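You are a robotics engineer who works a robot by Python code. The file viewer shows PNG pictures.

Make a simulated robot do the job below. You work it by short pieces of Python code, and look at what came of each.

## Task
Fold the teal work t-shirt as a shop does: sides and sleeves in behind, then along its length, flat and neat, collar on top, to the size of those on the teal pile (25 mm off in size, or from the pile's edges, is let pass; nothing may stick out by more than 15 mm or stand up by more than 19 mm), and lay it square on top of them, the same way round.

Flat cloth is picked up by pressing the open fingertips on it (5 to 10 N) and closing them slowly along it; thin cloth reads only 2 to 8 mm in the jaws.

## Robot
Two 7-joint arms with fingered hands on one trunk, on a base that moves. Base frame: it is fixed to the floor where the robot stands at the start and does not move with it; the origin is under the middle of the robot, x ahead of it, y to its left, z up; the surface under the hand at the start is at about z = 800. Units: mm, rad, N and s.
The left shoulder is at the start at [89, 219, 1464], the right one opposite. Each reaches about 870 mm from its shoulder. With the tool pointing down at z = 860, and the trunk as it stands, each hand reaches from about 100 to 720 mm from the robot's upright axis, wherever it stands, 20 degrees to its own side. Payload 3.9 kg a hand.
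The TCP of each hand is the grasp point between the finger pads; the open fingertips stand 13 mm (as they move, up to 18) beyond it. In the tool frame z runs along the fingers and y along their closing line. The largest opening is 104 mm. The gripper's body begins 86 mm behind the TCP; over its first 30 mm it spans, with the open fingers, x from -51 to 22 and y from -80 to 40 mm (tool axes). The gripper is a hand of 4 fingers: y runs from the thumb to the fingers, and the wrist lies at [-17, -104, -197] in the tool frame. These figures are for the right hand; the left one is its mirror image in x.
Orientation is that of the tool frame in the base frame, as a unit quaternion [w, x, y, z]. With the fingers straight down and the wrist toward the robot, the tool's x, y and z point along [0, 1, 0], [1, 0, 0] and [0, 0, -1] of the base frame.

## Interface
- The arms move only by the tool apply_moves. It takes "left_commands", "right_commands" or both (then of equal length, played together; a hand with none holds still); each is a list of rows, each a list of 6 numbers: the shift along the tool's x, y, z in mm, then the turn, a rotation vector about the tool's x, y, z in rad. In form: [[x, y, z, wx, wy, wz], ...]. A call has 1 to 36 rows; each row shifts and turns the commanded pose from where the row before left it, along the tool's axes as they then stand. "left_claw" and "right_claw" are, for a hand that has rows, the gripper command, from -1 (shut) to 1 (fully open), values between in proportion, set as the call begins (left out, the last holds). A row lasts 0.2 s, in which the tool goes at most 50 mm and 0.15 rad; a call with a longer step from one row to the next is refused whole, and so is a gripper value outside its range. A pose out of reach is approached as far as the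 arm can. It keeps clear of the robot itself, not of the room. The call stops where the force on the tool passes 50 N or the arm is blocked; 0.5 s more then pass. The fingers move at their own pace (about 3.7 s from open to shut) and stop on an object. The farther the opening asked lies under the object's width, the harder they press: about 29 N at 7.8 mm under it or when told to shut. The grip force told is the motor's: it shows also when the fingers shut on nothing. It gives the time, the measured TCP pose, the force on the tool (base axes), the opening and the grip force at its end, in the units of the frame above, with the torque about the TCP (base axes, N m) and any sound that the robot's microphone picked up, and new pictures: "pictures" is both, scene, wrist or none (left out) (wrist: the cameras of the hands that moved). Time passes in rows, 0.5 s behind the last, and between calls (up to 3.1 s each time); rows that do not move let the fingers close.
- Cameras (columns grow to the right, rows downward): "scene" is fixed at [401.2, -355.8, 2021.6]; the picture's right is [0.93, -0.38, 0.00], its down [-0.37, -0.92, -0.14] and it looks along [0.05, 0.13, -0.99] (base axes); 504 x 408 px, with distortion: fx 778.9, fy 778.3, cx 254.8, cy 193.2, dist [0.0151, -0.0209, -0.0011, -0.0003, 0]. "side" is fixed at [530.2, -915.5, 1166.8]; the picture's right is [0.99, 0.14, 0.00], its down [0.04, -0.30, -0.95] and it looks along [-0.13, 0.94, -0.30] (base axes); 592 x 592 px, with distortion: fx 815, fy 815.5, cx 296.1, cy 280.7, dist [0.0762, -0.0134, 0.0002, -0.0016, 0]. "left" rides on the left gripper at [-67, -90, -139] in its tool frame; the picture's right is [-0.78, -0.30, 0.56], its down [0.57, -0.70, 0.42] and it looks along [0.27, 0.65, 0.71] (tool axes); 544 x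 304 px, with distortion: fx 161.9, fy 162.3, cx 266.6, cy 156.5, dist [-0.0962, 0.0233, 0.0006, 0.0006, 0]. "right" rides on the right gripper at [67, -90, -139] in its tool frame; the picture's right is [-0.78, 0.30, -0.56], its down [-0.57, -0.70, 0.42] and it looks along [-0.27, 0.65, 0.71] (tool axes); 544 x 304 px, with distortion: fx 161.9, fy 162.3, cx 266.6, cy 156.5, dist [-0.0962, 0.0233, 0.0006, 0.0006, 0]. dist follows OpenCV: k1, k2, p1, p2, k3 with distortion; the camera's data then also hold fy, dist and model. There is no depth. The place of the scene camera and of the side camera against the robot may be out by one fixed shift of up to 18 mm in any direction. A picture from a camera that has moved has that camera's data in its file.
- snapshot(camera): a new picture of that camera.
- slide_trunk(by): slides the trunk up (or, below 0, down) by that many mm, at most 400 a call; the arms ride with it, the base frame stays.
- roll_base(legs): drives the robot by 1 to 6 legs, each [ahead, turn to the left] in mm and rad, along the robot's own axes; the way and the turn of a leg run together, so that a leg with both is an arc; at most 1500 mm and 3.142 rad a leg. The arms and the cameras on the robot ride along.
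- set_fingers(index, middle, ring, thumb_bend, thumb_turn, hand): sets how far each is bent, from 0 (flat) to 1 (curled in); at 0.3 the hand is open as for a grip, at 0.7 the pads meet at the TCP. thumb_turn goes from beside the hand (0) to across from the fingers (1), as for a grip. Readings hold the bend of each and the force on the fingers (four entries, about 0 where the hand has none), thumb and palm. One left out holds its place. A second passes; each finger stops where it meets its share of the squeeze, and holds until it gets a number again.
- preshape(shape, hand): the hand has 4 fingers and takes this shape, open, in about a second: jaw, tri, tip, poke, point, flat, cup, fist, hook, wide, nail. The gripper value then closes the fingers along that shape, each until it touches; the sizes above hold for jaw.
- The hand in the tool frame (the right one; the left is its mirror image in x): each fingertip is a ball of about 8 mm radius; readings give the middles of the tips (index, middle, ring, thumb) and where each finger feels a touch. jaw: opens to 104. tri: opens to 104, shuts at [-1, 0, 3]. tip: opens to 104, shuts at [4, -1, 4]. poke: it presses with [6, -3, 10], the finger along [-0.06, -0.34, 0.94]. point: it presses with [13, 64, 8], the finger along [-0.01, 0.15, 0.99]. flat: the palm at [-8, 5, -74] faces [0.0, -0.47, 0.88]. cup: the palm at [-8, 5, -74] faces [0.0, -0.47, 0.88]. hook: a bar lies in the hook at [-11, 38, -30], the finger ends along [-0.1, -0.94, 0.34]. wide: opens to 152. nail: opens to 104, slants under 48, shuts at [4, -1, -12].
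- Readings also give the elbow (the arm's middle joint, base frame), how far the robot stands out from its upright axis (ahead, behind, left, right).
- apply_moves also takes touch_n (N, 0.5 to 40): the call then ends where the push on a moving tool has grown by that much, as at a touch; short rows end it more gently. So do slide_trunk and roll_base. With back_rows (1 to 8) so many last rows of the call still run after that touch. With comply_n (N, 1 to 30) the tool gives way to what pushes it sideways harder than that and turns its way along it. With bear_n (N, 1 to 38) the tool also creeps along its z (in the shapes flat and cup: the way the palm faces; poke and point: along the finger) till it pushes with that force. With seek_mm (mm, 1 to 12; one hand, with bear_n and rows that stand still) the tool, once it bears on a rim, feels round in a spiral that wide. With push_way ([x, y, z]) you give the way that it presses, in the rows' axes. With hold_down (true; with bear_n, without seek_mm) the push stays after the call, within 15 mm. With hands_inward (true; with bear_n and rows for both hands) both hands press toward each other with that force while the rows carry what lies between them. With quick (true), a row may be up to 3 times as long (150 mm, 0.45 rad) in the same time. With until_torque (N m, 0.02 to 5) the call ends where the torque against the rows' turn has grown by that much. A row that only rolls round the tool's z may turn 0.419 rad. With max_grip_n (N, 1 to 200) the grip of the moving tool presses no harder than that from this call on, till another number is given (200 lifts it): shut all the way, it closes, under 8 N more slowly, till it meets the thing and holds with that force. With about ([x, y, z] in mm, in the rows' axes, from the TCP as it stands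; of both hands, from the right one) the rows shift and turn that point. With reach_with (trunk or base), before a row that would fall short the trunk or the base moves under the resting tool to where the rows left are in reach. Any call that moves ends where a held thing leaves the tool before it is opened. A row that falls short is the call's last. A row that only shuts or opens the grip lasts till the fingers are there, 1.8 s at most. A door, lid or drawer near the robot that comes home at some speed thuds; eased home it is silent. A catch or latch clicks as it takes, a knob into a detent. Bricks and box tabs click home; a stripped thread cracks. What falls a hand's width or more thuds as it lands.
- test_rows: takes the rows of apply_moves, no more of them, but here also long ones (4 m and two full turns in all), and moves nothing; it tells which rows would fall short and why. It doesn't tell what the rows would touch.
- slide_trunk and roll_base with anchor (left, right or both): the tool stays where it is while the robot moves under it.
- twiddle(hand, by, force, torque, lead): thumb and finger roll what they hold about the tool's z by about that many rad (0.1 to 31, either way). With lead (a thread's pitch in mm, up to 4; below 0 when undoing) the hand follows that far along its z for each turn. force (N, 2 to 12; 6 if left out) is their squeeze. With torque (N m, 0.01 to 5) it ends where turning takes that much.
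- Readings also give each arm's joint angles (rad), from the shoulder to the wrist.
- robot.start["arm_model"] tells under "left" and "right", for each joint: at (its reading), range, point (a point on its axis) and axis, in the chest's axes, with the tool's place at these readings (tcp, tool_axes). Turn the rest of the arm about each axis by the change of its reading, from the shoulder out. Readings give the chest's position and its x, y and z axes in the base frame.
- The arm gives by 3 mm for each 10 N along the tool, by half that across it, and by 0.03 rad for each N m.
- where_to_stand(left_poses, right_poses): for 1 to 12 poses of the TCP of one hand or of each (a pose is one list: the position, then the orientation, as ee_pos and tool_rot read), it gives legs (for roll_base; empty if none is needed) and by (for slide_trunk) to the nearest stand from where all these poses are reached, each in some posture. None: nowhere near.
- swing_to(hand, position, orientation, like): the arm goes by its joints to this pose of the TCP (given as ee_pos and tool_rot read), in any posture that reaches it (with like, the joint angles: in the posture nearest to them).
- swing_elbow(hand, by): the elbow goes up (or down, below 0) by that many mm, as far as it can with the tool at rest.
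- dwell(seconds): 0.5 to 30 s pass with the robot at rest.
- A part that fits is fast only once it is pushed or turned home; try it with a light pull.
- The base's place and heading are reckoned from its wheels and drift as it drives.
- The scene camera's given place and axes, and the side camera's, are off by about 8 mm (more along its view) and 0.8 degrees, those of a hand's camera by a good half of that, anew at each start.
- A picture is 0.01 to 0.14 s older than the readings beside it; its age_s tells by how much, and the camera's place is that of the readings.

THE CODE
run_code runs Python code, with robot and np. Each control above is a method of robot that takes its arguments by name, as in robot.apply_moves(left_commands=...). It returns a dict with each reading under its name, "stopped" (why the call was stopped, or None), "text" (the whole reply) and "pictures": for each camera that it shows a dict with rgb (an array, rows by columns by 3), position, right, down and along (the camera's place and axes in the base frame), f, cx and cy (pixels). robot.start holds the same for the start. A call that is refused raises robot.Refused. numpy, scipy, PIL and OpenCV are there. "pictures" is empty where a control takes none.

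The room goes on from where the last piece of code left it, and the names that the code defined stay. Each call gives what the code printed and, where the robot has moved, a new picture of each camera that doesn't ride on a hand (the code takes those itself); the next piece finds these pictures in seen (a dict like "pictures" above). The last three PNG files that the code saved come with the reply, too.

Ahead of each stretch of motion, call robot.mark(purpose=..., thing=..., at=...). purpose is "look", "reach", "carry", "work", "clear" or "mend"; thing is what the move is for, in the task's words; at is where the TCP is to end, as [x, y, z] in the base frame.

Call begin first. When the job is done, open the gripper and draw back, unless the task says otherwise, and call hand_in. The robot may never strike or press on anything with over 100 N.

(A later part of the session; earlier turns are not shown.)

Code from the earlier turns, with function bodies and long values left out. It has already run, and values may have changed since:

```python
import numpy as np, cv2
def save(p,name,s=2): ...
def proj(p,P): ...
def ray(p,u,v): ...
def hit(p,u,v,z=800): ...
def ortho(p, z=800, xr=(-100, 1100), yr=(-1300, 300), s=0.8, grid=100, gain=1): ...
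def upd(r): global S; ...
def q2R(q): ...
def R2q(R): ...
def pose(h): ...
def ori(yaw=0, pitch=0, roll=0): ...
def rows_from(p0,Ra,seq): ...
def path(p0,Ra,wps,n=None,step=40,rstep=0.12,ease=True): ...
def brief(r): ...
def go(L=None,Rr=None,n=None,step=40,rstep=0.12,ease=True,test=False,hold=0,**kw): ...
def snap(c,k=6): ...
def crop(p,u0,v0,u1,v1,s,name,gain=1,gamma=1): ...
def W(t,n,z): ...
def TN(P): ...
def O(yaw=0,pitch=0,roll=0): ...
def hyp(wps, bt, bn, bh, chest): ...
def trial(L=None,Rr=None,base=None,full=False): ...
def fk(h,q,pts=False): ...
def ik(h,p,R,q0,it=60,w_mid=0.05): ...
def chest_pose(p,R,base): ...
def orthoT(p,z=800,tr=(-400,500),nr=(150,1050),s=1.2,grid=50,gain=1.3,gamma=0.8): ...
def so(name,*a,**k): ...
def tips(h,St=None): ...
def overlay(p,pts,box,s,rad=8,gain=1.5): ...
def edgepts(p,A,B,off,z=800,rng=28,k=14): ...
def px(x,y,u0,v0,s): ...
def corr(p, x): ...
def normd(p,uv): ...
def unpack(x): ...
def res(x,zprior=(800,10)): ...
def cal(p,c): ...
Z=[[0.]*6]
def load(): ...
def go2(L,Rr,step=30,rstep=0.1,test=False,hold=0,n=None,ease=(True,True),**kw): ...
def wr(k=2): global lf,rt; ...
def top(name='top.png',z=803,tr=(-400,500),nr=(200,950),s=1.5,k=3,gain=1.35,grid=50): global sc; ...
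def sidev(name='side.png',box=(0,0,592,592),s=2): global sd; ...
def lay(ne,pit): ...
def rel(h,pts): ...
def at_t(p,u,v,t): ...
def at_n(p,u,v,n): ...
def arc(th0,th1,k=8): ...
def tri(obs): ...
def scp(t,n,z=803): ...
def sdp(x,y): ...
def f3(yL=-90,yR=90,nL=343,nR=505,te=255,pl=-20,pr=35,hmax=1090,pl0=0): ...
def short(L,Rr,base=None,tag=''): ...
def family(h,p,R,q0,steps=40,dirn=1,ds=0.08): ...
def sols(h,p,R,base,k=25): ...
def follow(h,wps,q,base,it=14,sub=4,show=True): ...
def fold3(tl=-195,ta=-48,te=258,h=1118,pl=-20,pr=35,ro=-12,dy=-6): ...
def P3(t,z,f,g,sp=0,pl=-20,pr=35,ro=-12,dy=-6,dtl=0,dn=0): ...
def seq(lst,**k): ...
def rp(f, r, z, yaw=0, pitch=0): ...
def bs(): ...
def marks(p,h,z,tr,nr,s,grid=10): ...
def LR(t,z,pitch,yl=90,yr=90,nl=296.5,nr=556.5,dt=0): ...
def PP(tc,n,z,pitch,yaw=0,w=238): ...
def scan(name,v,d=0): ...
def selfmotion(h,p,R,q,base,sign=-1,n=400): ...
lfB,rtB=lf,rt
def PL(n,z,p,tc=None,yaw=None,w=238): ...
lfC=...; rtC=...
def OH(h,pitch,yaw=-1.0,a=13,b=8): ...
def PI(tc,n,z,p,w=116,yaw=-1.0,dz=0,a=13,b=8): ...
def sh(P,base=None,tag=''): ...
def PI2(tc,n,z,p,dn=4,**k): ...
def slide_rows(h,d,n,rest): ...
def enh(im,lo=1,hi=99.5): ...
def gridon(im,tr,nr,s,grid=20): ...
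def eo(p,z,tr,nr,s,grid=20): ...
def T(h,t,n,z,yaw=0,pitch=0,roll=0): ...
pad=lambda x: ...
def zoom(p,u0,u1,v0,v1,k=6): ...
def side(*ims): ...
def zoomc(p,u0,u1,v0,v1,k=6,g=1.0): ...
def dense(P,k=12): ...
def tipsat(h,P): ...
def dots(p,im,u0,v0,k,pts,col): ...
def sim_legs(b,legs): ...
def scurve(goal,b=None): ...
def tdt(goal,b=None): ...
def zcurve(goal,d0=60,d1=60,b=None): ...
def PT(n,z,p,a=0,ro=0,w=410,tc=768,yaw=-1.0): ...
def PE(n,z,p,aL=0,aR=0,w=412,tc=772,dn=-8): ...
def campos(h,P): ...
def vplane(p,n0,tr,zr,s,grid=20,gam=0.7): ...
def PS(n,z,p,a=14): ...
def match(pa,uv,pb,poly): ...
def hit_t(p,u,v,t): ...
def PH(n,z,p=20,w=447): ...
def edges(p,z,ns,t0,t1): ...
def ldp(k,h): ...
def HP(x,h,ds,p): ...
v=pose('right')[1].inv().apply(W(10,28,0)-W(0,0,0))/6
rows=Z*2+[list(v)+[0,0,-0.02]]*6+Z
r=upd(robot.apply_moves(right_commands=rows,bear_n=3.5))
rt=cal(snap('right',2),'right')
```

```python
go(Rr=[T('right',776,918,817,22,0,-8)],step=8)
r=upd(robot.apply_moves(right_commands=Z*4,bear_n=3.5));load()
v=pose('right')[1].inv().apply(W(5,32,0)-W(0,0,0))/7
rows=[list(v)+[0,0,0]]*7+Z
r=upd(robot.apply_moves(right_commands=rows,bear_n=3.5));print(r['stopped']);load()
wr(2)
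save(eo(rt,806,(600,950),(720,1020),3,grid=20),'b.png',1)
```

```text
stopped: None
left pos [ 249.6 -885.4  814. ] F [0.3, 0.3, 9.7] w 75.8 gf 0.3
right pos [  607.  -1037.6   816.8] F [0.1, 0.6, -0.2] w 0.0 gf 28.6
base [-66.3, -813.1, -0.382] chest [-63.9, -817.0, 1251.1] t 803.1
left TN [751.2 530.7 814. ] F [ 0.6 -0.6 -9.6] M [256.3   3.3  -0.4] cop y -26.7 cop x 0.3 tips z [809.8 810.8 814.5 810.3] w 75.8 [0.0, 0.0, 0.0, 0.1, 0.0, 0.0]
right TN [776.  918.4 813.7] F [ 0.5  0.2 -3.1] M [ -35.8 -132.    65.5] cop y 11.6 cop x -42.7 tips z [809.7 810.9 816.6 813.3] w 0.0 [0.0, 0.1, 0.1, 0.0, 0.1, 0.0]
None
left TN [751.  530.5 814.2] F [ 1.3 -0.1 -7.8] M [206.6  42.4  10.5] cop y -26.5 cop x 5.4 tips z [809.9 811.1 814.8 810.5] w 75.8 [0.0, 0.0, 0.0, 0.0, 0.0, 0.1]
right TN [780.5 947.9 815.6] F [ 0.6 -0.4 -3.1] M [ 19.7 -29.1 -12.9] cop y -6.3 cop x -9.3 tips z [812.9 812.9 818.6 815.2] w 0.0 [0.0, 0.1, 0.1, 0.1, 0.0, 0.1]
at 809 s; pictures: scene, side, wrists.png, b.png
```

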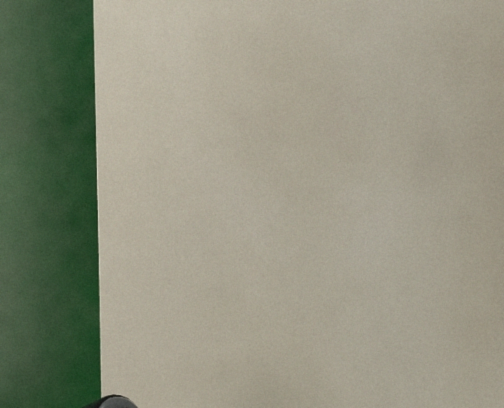

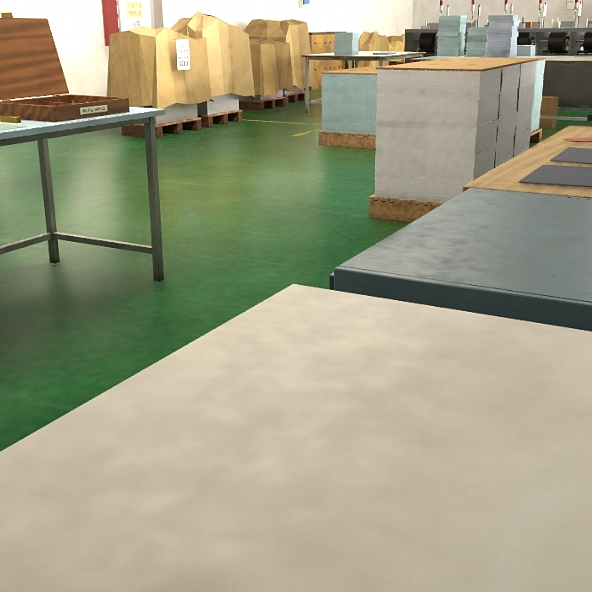

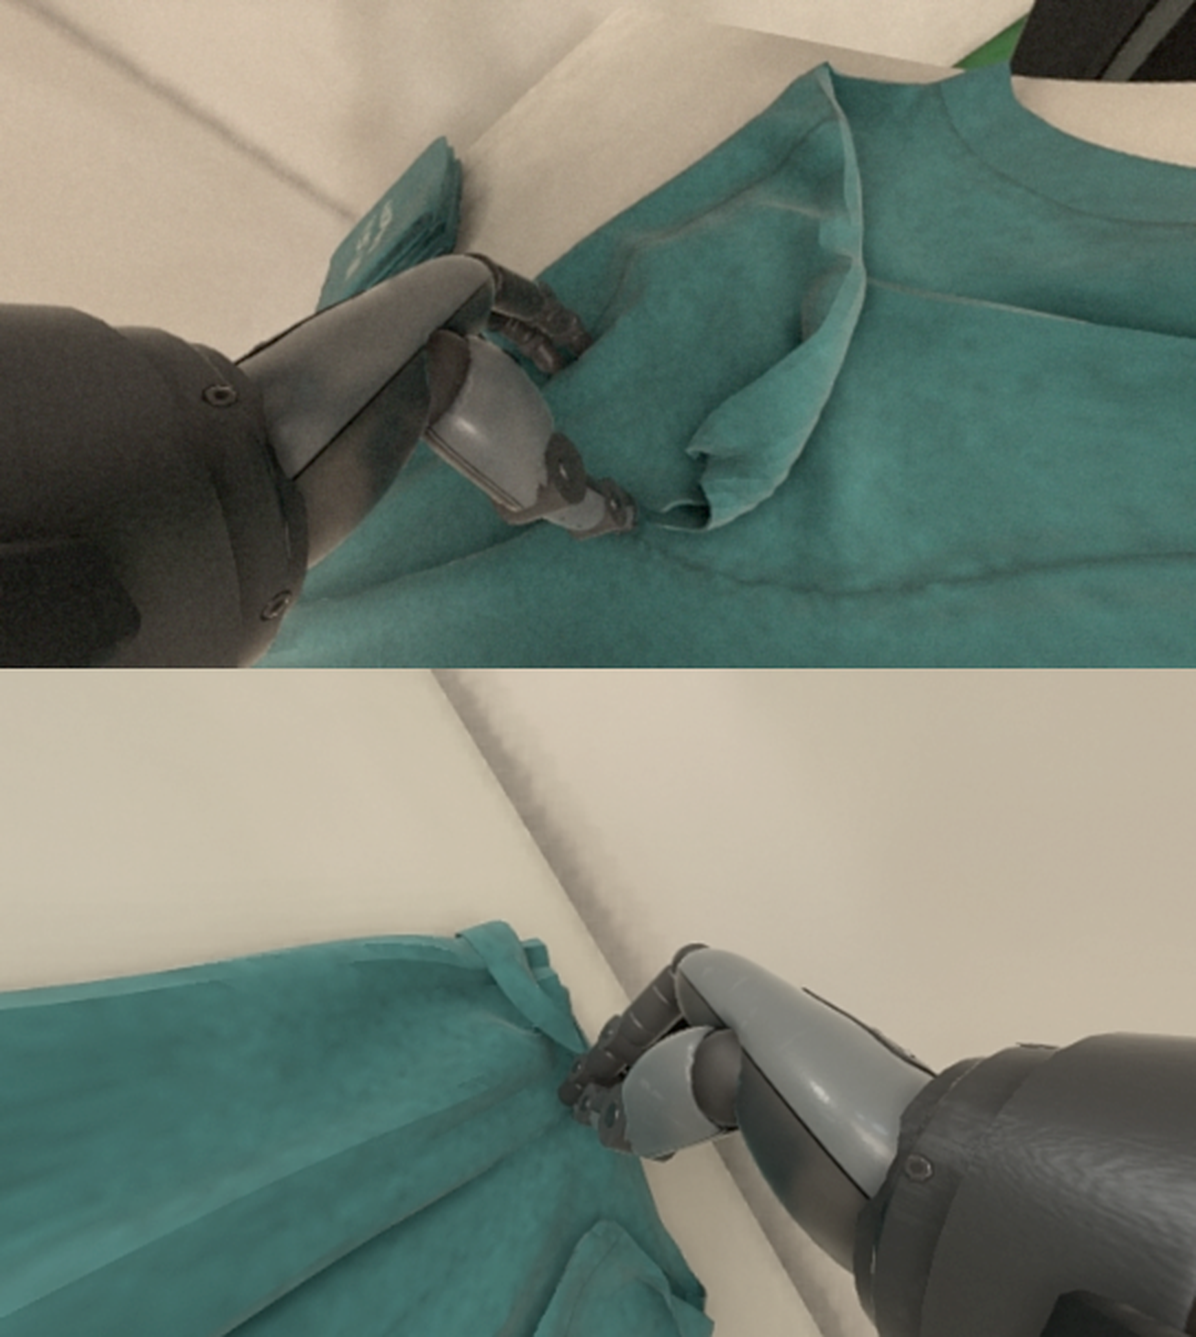

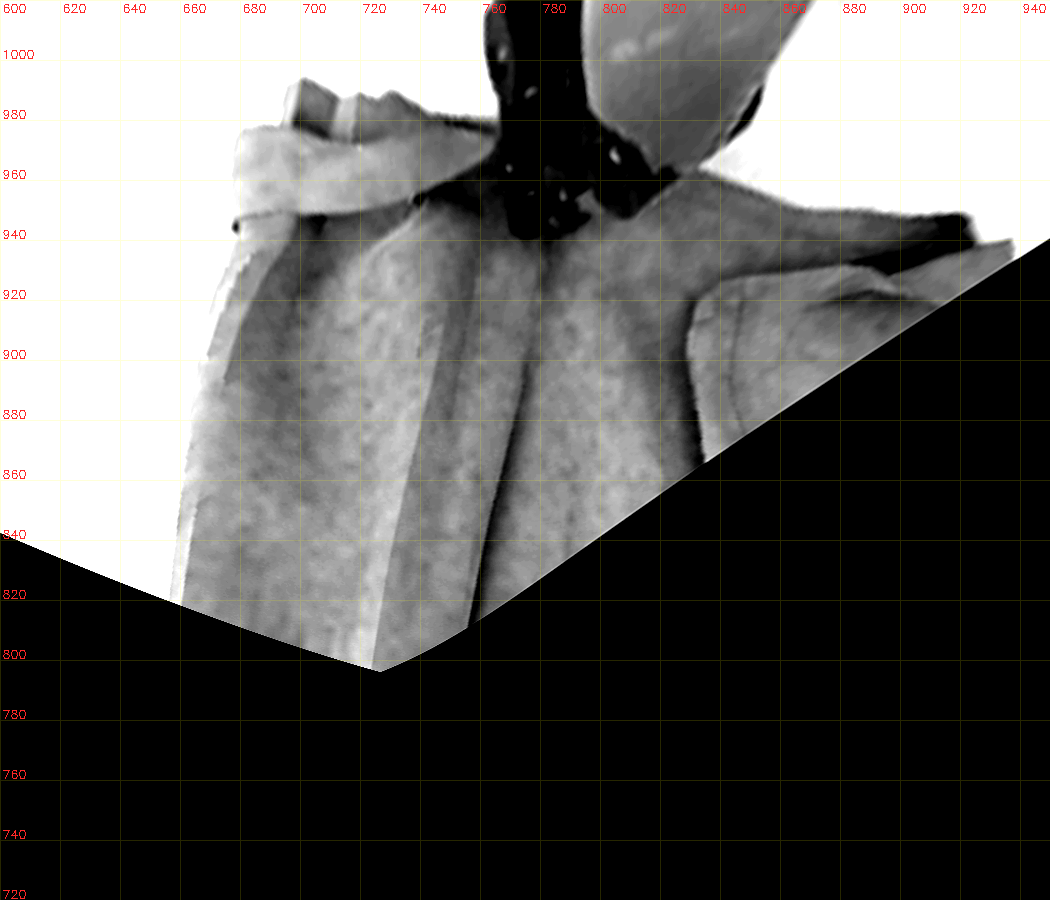

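```python
robot.mark(purpose='work',thing='right side flap of the t-shirt',at=list(W(842,925,815)))
go(Rr=[T('right',790,940,836,20,0,-8),T('right',830,902,838,10,0,-8),T('right',846,886,826,6,0,-8)],step=16)
rv=(O(-90,1).inv()*O(-90,-2)).as_rotvec()/2
r=upd(robot.apply_moves(left_commands=[[0,0,0]+list(rv)]*2+Z*2,bear_n=10,hold_down=True));load()
rt=cal(snap('right',2),'right')
save(marks(rt,'right',806,(650,1000),(720,1020),3,grid=20),'a.png',1)
```

```text
stopped: None
left pos [ 249.9 -885.6  814. ] F [0.3, 0.5, 9.7] w 75.8 gf 1.0
right pos [  552.3 -1094.4   824.6] F [-0.2, 0.6, 0.1] w 0.0 gf 2.9
base [-66.3, -813.1, -0.382] chest [-64.1, -817.1, 1252.0] t 812.4
left TN [751.8 531.3 814. ] F [  0.4  -1.8 -10. ] M [-357.9  -19.1   40.8] cop y 35.9 cop x -1.9 tips z [808.4 810.1 813.4 811.8] w 75.8 [0.1, 0.0, 0.0, 0.0, 0.0, 0.0]
right TN [846.7 886.  824.7] F [ 0.5 -0.3 -0.2] M [-46.7 -80.4  27.5] cop y None cop x None tips z [819.8 821.6 828.9 824.7] w 0.0 [0.0, 0.0, 0.1, 0.1, 0.0, 0.1]
at 814 s; pictures: scene, side, a.png
```

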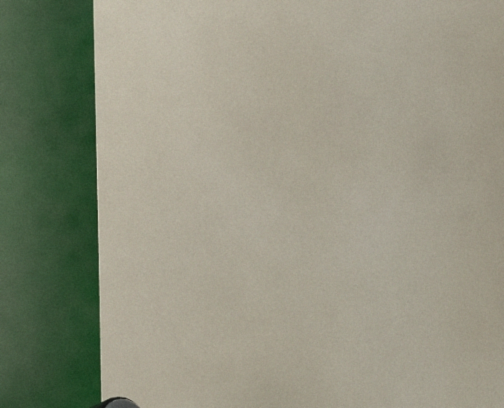

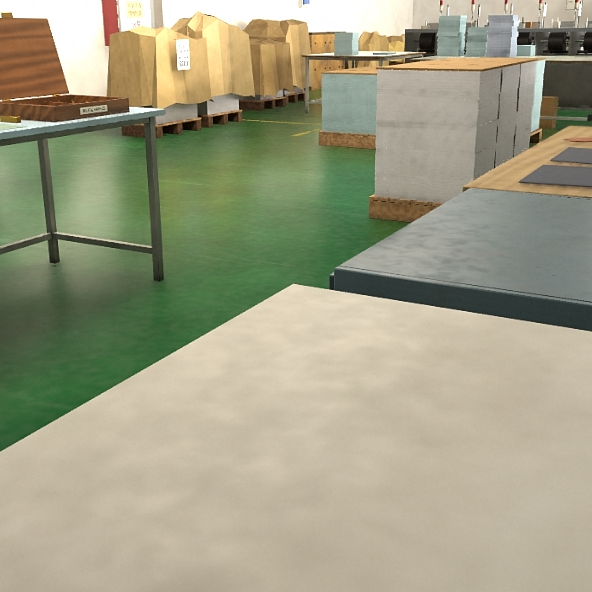

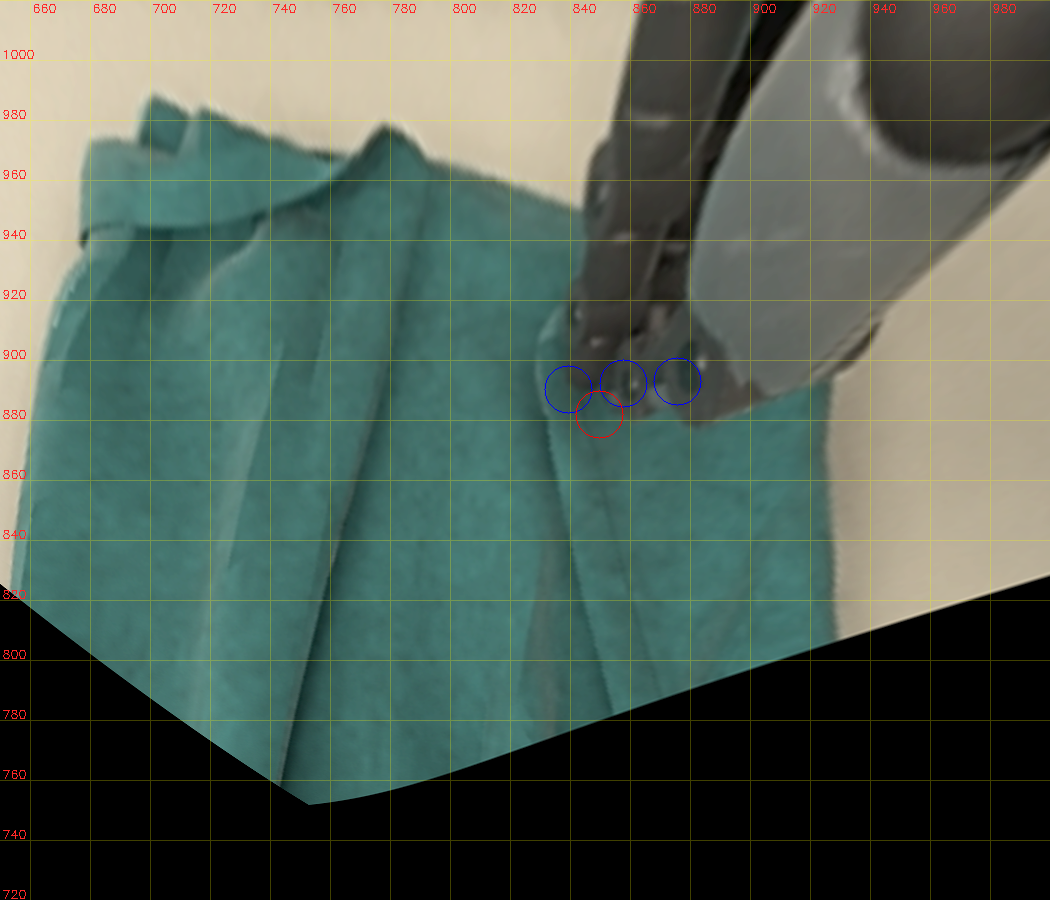

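```python
go(Rr=[T('right',845,888,816,6,0,-8)],step=8)
r=upd(robot.apply_moves(right_commands=Z*4,bear_n=3.5));load()
v=pose('right')[1].inv().apply(W(5,48,0)-W(0,0,0))/9
rows=[list(v)+[0,0,0]]*9+Z
r=upd(robot.apply_moves(right_commands=rows,bear_n=3.5));print(r['stopped']);load()
wr(2)
save(eo(rt,806,(650,1000),(720,1020),3,grid=20),'b.png',1)
```

```text
stopped: None
left pos [ 249.9 -886.   814. ] F [0.9, 1.6, 10.1] w 75.8 gf 0.5
right pos [  555.8 -1092.8   815.9] F [-0.1, 0.8, 0.3] w 0.0 gf 28.6
base [-66.3, -813.1, -0.382] chest [-64.0, -816.9, 1252.0] t 815.0
left TN [751.8 531.3 814. ] F [ 0.5 -1.7 -9.9] M [-360.5    2.7   20.4] cop y 36.5 cop x 0.3 tips z [808.4 810.1 813.4 811.8] w 75.8 [0.0, 0.0, 0.1, 0.0, 0.1, 0.1]
right TN [845.8 888.5 814.4] F [ 0.4  0.1 -3.1] M [ -17.7 -148.3   52.9] cop y 5.7 cop x -48.0 tips z [810.7 810.1 818.1 814.8] w 0.0 [0.0, 0.1, 0.1, 0.0, 0.0, 0.0]
None
left TN [751.5 531.3 814. ] F [ 1.4 -1.3 -9.5] M [-370.     4.8   -9.7] cop y 39.0 cop x 0.5 tips z [808.4 810.1 813.4 811.8] w 75.8 [0.1, 0.0, 0.0, 0.1, 0.1, 0.0]
right TN [850.1 935.2 814.7] F [ 0.9 -3.  -3.4] M [  13.  -104.2   48.7] cop y -3.9 cop x -31.0 tips z [811.  810.4 818.4 815.1] w 0.0 [0.0, 0.0, 0.1, 0.1, 0.1, 0.0]
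at 822 s; pictures: scene, side, wrists.png, b.png
```

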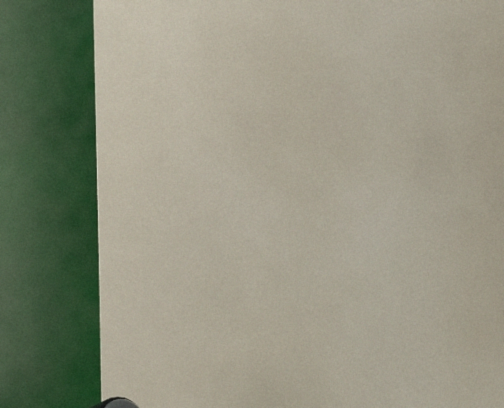

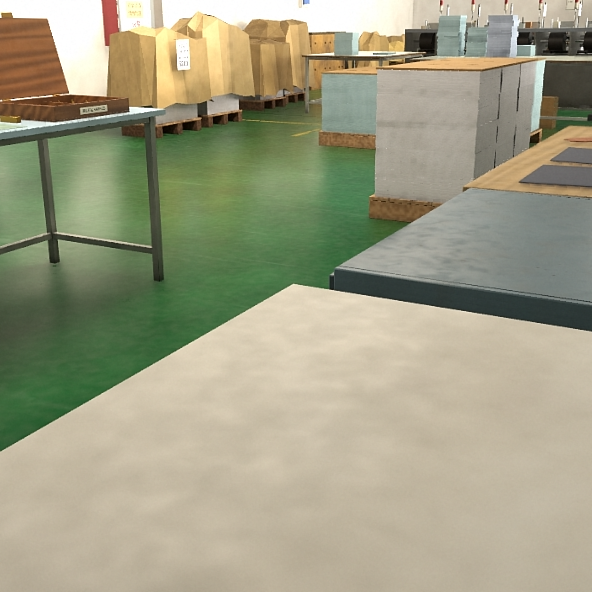

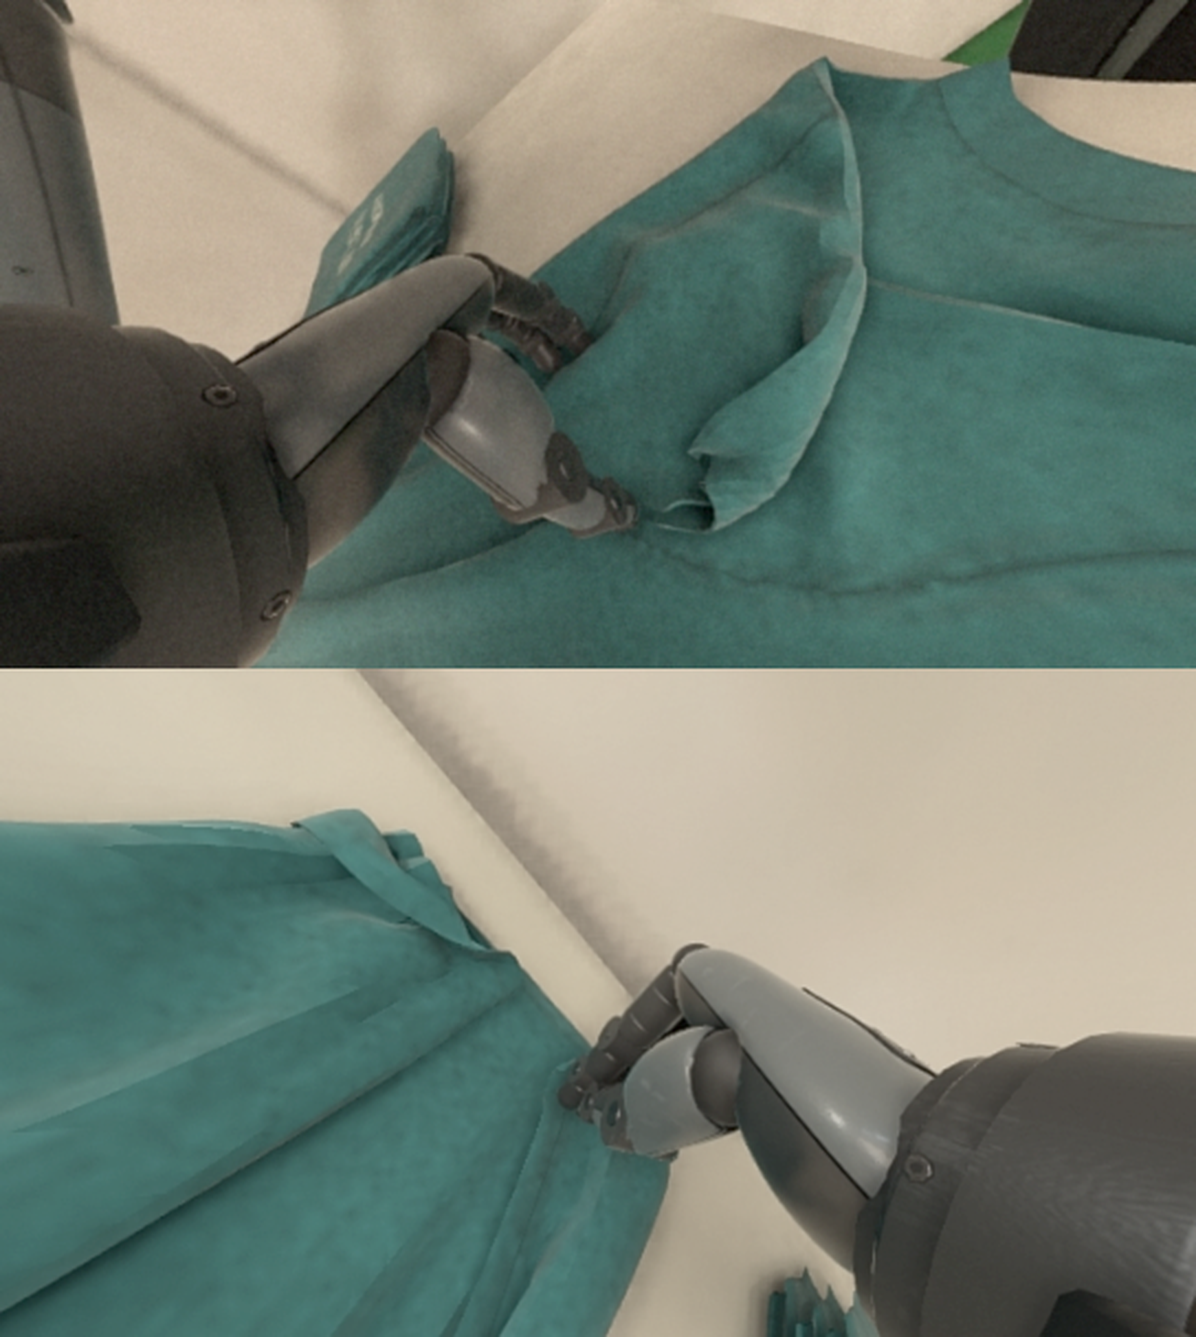

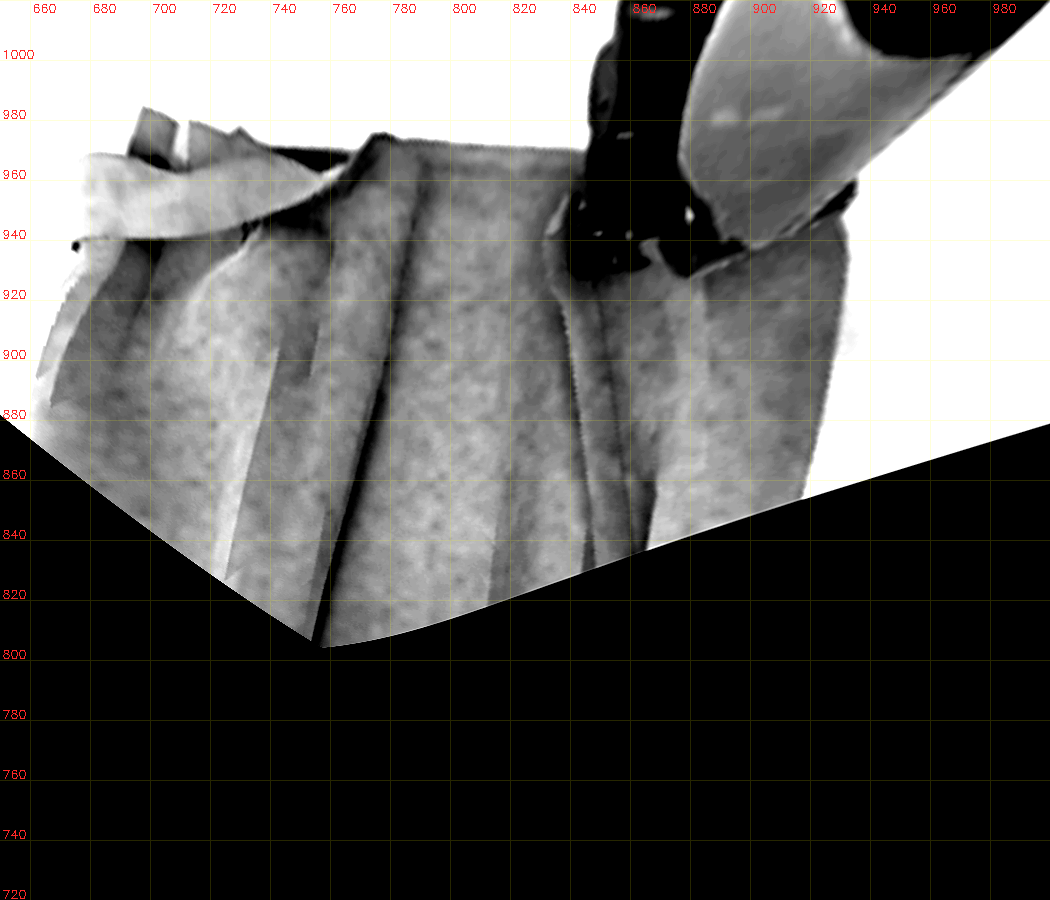

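```python
robot.mark(purpose='look',thing='right side flap of the t-shirt',at=list(W(880,820,925)))
go(Rr=[T('right',852,930,840,8,0,-6),T('right',885,815,925,30,-14,0)],step=28,hold=1)
rt=cal(snap('right',2),'right')
save(eo(rt,806,(580,1000),(540,1020),2.4,grid=50),'b.png',1);save(rt,'a.png',2.2);load()
```

```text
stopped: None
left pos [ 250. -886.  814.] F [0.6, 1.5, 10.3] w 75.8 gf 0.8
right pos [  473.1 -1106.8   923.3] F [-0.2, 0.6, -0.3] w 0.0 gf 3.8
base [-66.3, -813.1, -0.382] chest [-63.9, -817.0, 1252.3] t 824.6
left TN [751.7 531.4 814. ] F [  0.   -1.8 -10.3] M [-363.9   -6.5   30.5] cop y 35.4 cop x -0.6 tips z [808.4 810.1 813.4 811.8] w 75.8 [0.1, 0.0, 0.0, 0.0, 0.1, 0.0]
right TN [885.4 815.4 923.3] F [ 0.6 -0.   0.3] M [-11.1 -98.5  34.2] cop y None cop x None tips z [916.8 917.3 922.1 924. ] w 0.0 [0.0, 0.1, 0.1, 0.0, 0.0, 0.1]
at 825 s; pictures: scene, side, b.png, a.png
```

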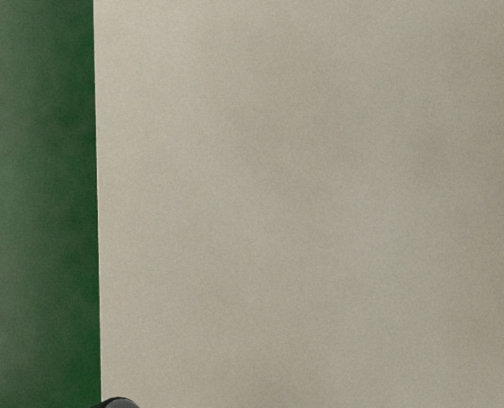

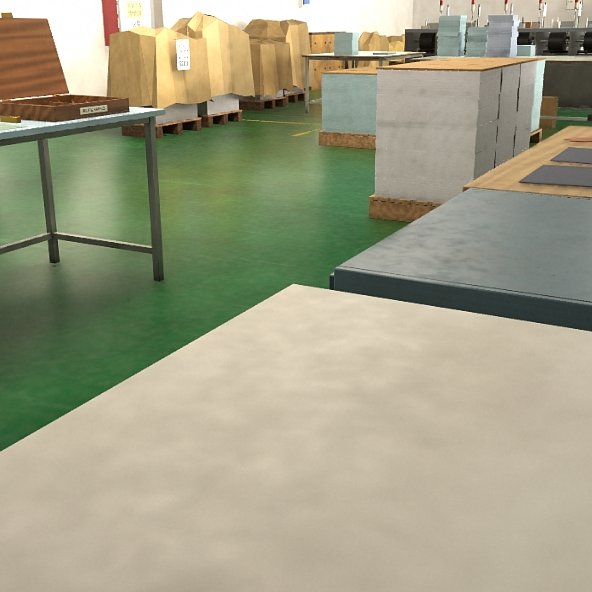

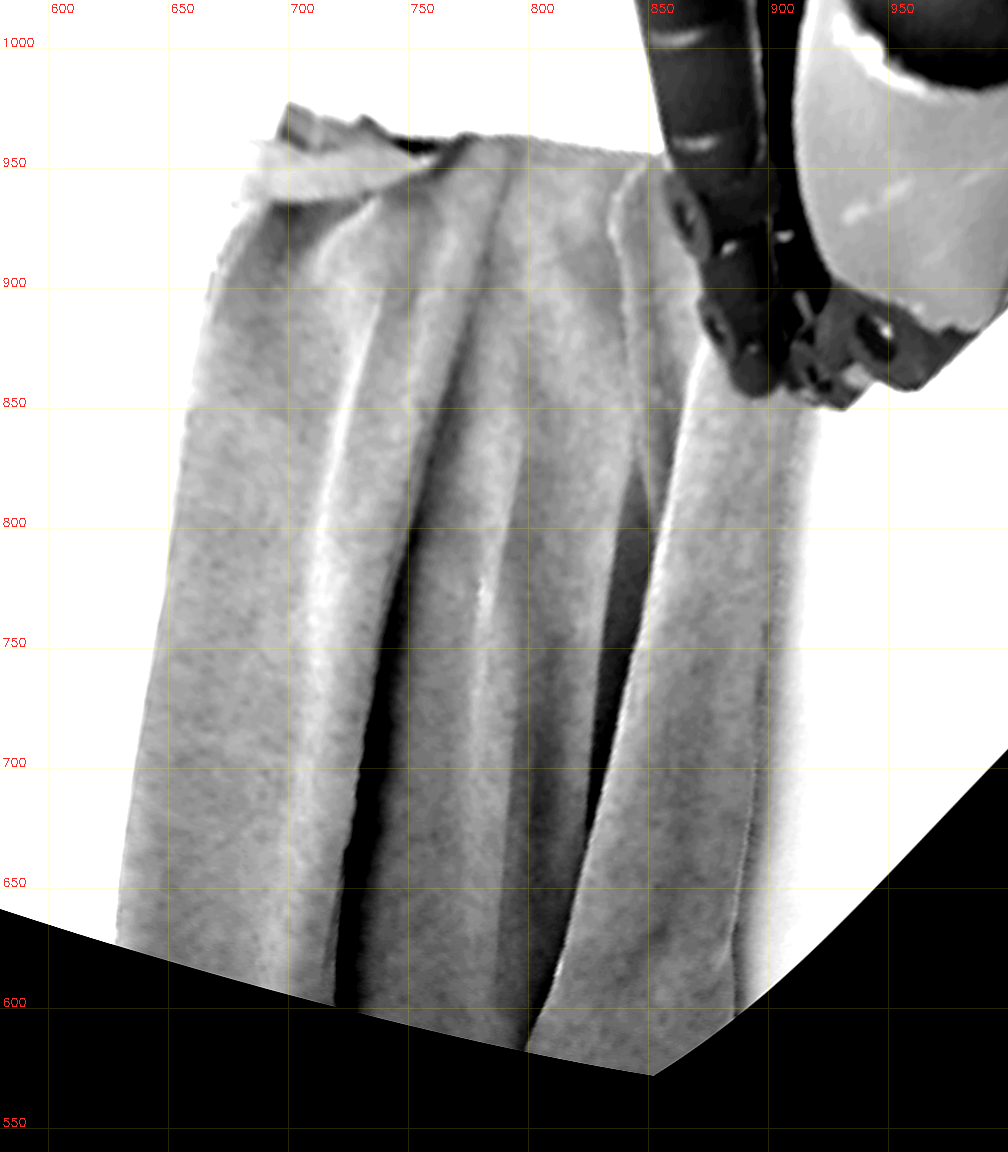

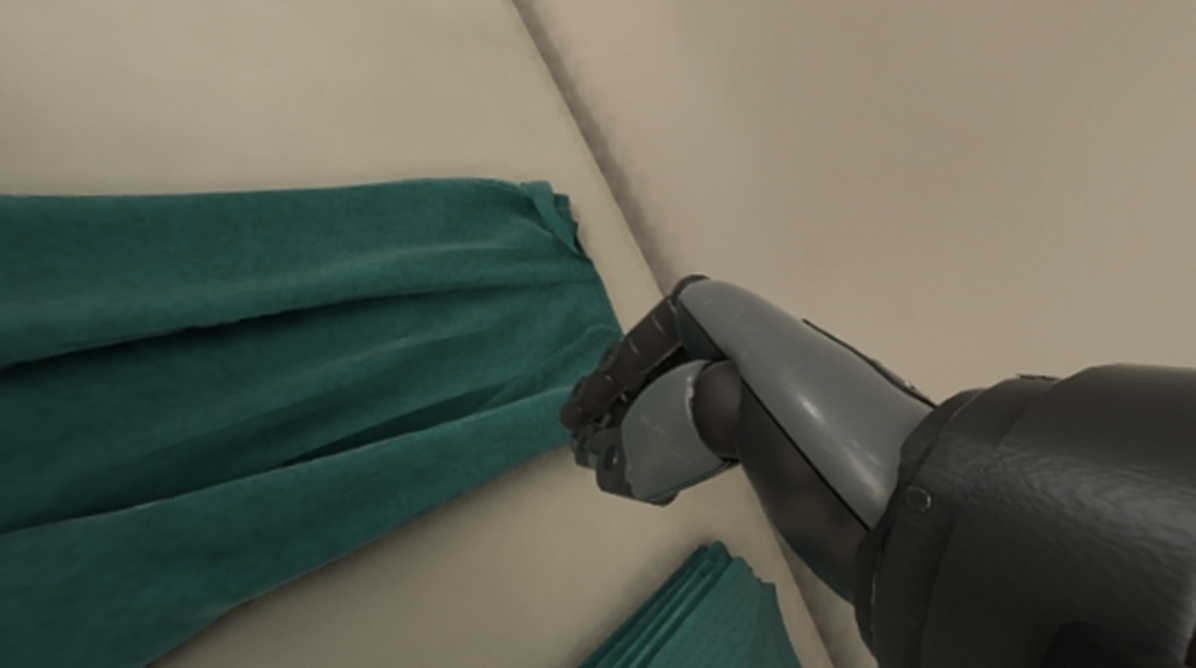

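```python
robot.mark(purpose='work',thing='right side flap of the t-shirt',at=list(W(851,940,815)))
way=[T('right',856,895,860,12,-4,-10),T('right',849,908,818,6,0,-16)]
r=go(Rr=way,step=24,test=True)
if 'every row' in r['text']:
    go(Rr=way,step=24)
    print([TN(x).round(0) for x in tips('right')])
    r=upd(robot.apply_moves(right_commands=Z*4,bear_n=3.5));load()
    v=pose('right')[1].inv().apply(W(1,32,0)-W(0,0,0))/7
    rows=[list(v)+[0,0,0]]*7+Z
    r=upd(robot.apply_moves(right_commands=rows,bear_n=3.5));print(r['stopped']);load()
    wr(2)
    save(eo(rt,806,(650,1000),(720,1020),3,grid=20),'b.png',1)
```

```text
9 every row is in reach
right fingertips at the last pose, as now bent (base frame): [[579.0, -1100.0, 811.0], [575.0, -1117.0, 816.0], [570.0, -1133.0, 826.0], [568.0, -1106.0, 819.0]]
stopped: None
left pos [ 250. -886.  814.] F [0.7, 1.4, 10.2] w 75.8 gf 0.7
right pos [  572.8 -1103.9   818.3] F [-0.3, 0.7, -0.3] w 0.0 gf 29.1
base [-66.3, -813.1, -0.382] chest [-64.0, -817.0, 1252.0] t 826.9
[array([843., 908., 813.]), array([861., 914., 817.]), array([877., 912., 825.]), array([854., 905., 818.])]
left TN [751.7 531.3 814. ] F [ 0.6 -1.5 -9.8] M [-325.5   11.     0.2] cop y 33.3 cop x 1.1 tips z [808.4 810.1 813.4 811.8] w 75.8 [0.1, 0.0, 0.1, 0.1, 0.1, 0.0]
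right TN [850.8 907.5 813.9] F [ 0.5 -0.1 -1.7] M [ -88.7 -110.3   46.7] cop y 51.6 cop x -64.2 tips z [811.5 811.1 822.3 815.1] w 0.0 [0.0, 0.0, 0.0, 0.1, 0.0, 0.0]
None
left TN [751.5 531.3 814. ] F [ 1.4 -0.9 -9.3] M [-331.6   22.6  -30. ] cop y 35.7 cop x 2.4 tips z [808.4 810.1 813.4 811.8] w 75.8 [0.0, 0.0, 0.0, 0.1, 0.0, 0.0]
right TN [851.3 938.8 814.1] F [-0.2 -4.1 -3.8] M [ -47.4 -138.8   66.3] cop y 12.5 cop x -36.7 tips z [811.7 811.3 822.5 815.3] w 0.0 [0.0, 0.0, 0.1, 0.1, 0.0, 0.0]
at 833 s; pictures: scene, side, wrists.png, b.png
```

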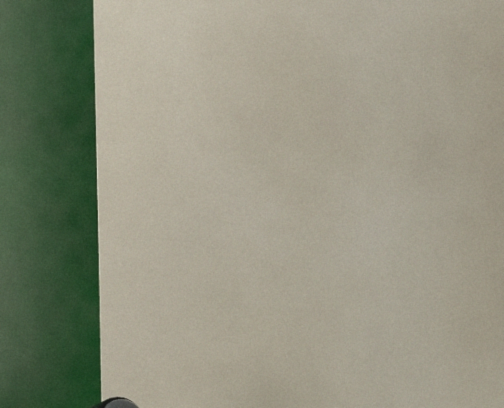

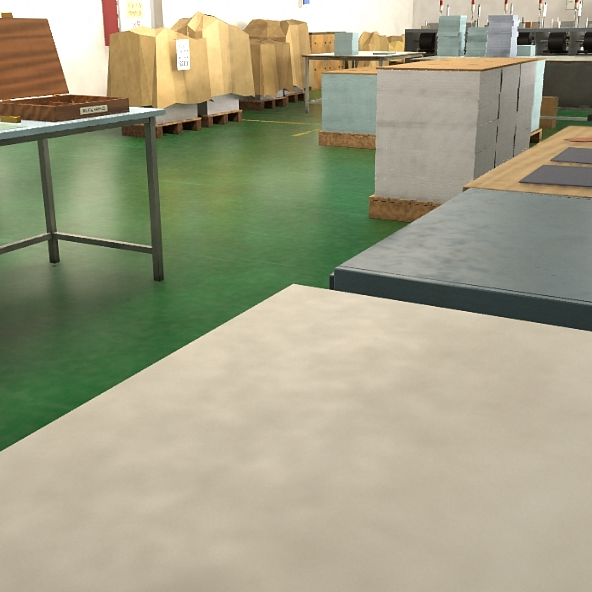

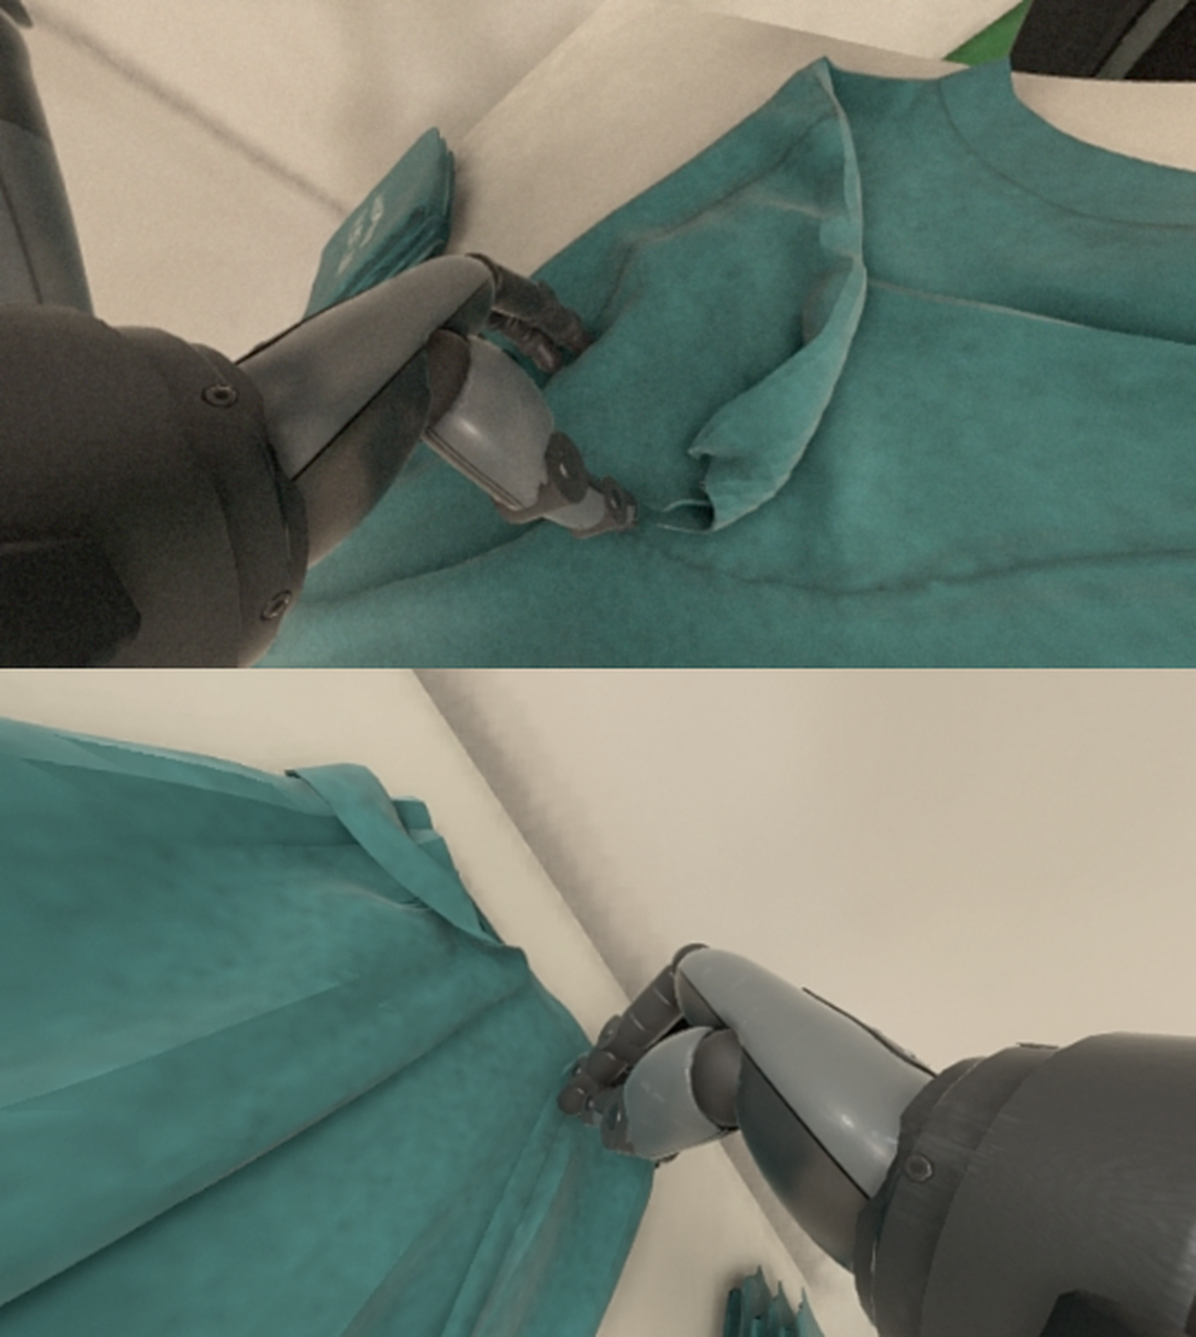

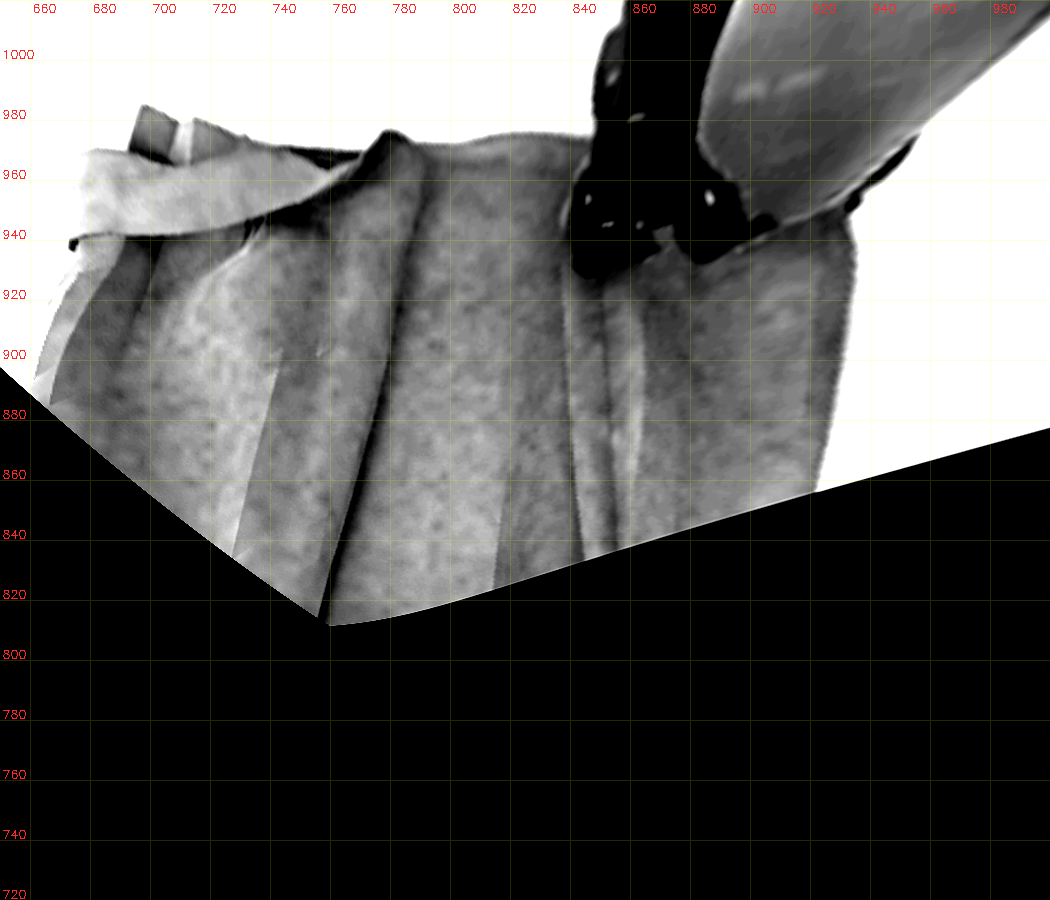

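```python
ims=[eo(p,847,(980,1400),(540,1040),1.6,grid=50) for p in (rtB,lfC)]
save(np.hstack(ims),'a.png',1)
ims=[orthoT(p,847,(980,1400),(540,1040),1.6,grid=50) for p in (rtC,lfB)]
save(np.hstack(ims),'b.png',1)
```

```text
at 833 s; pictures: a.png, b.png
```

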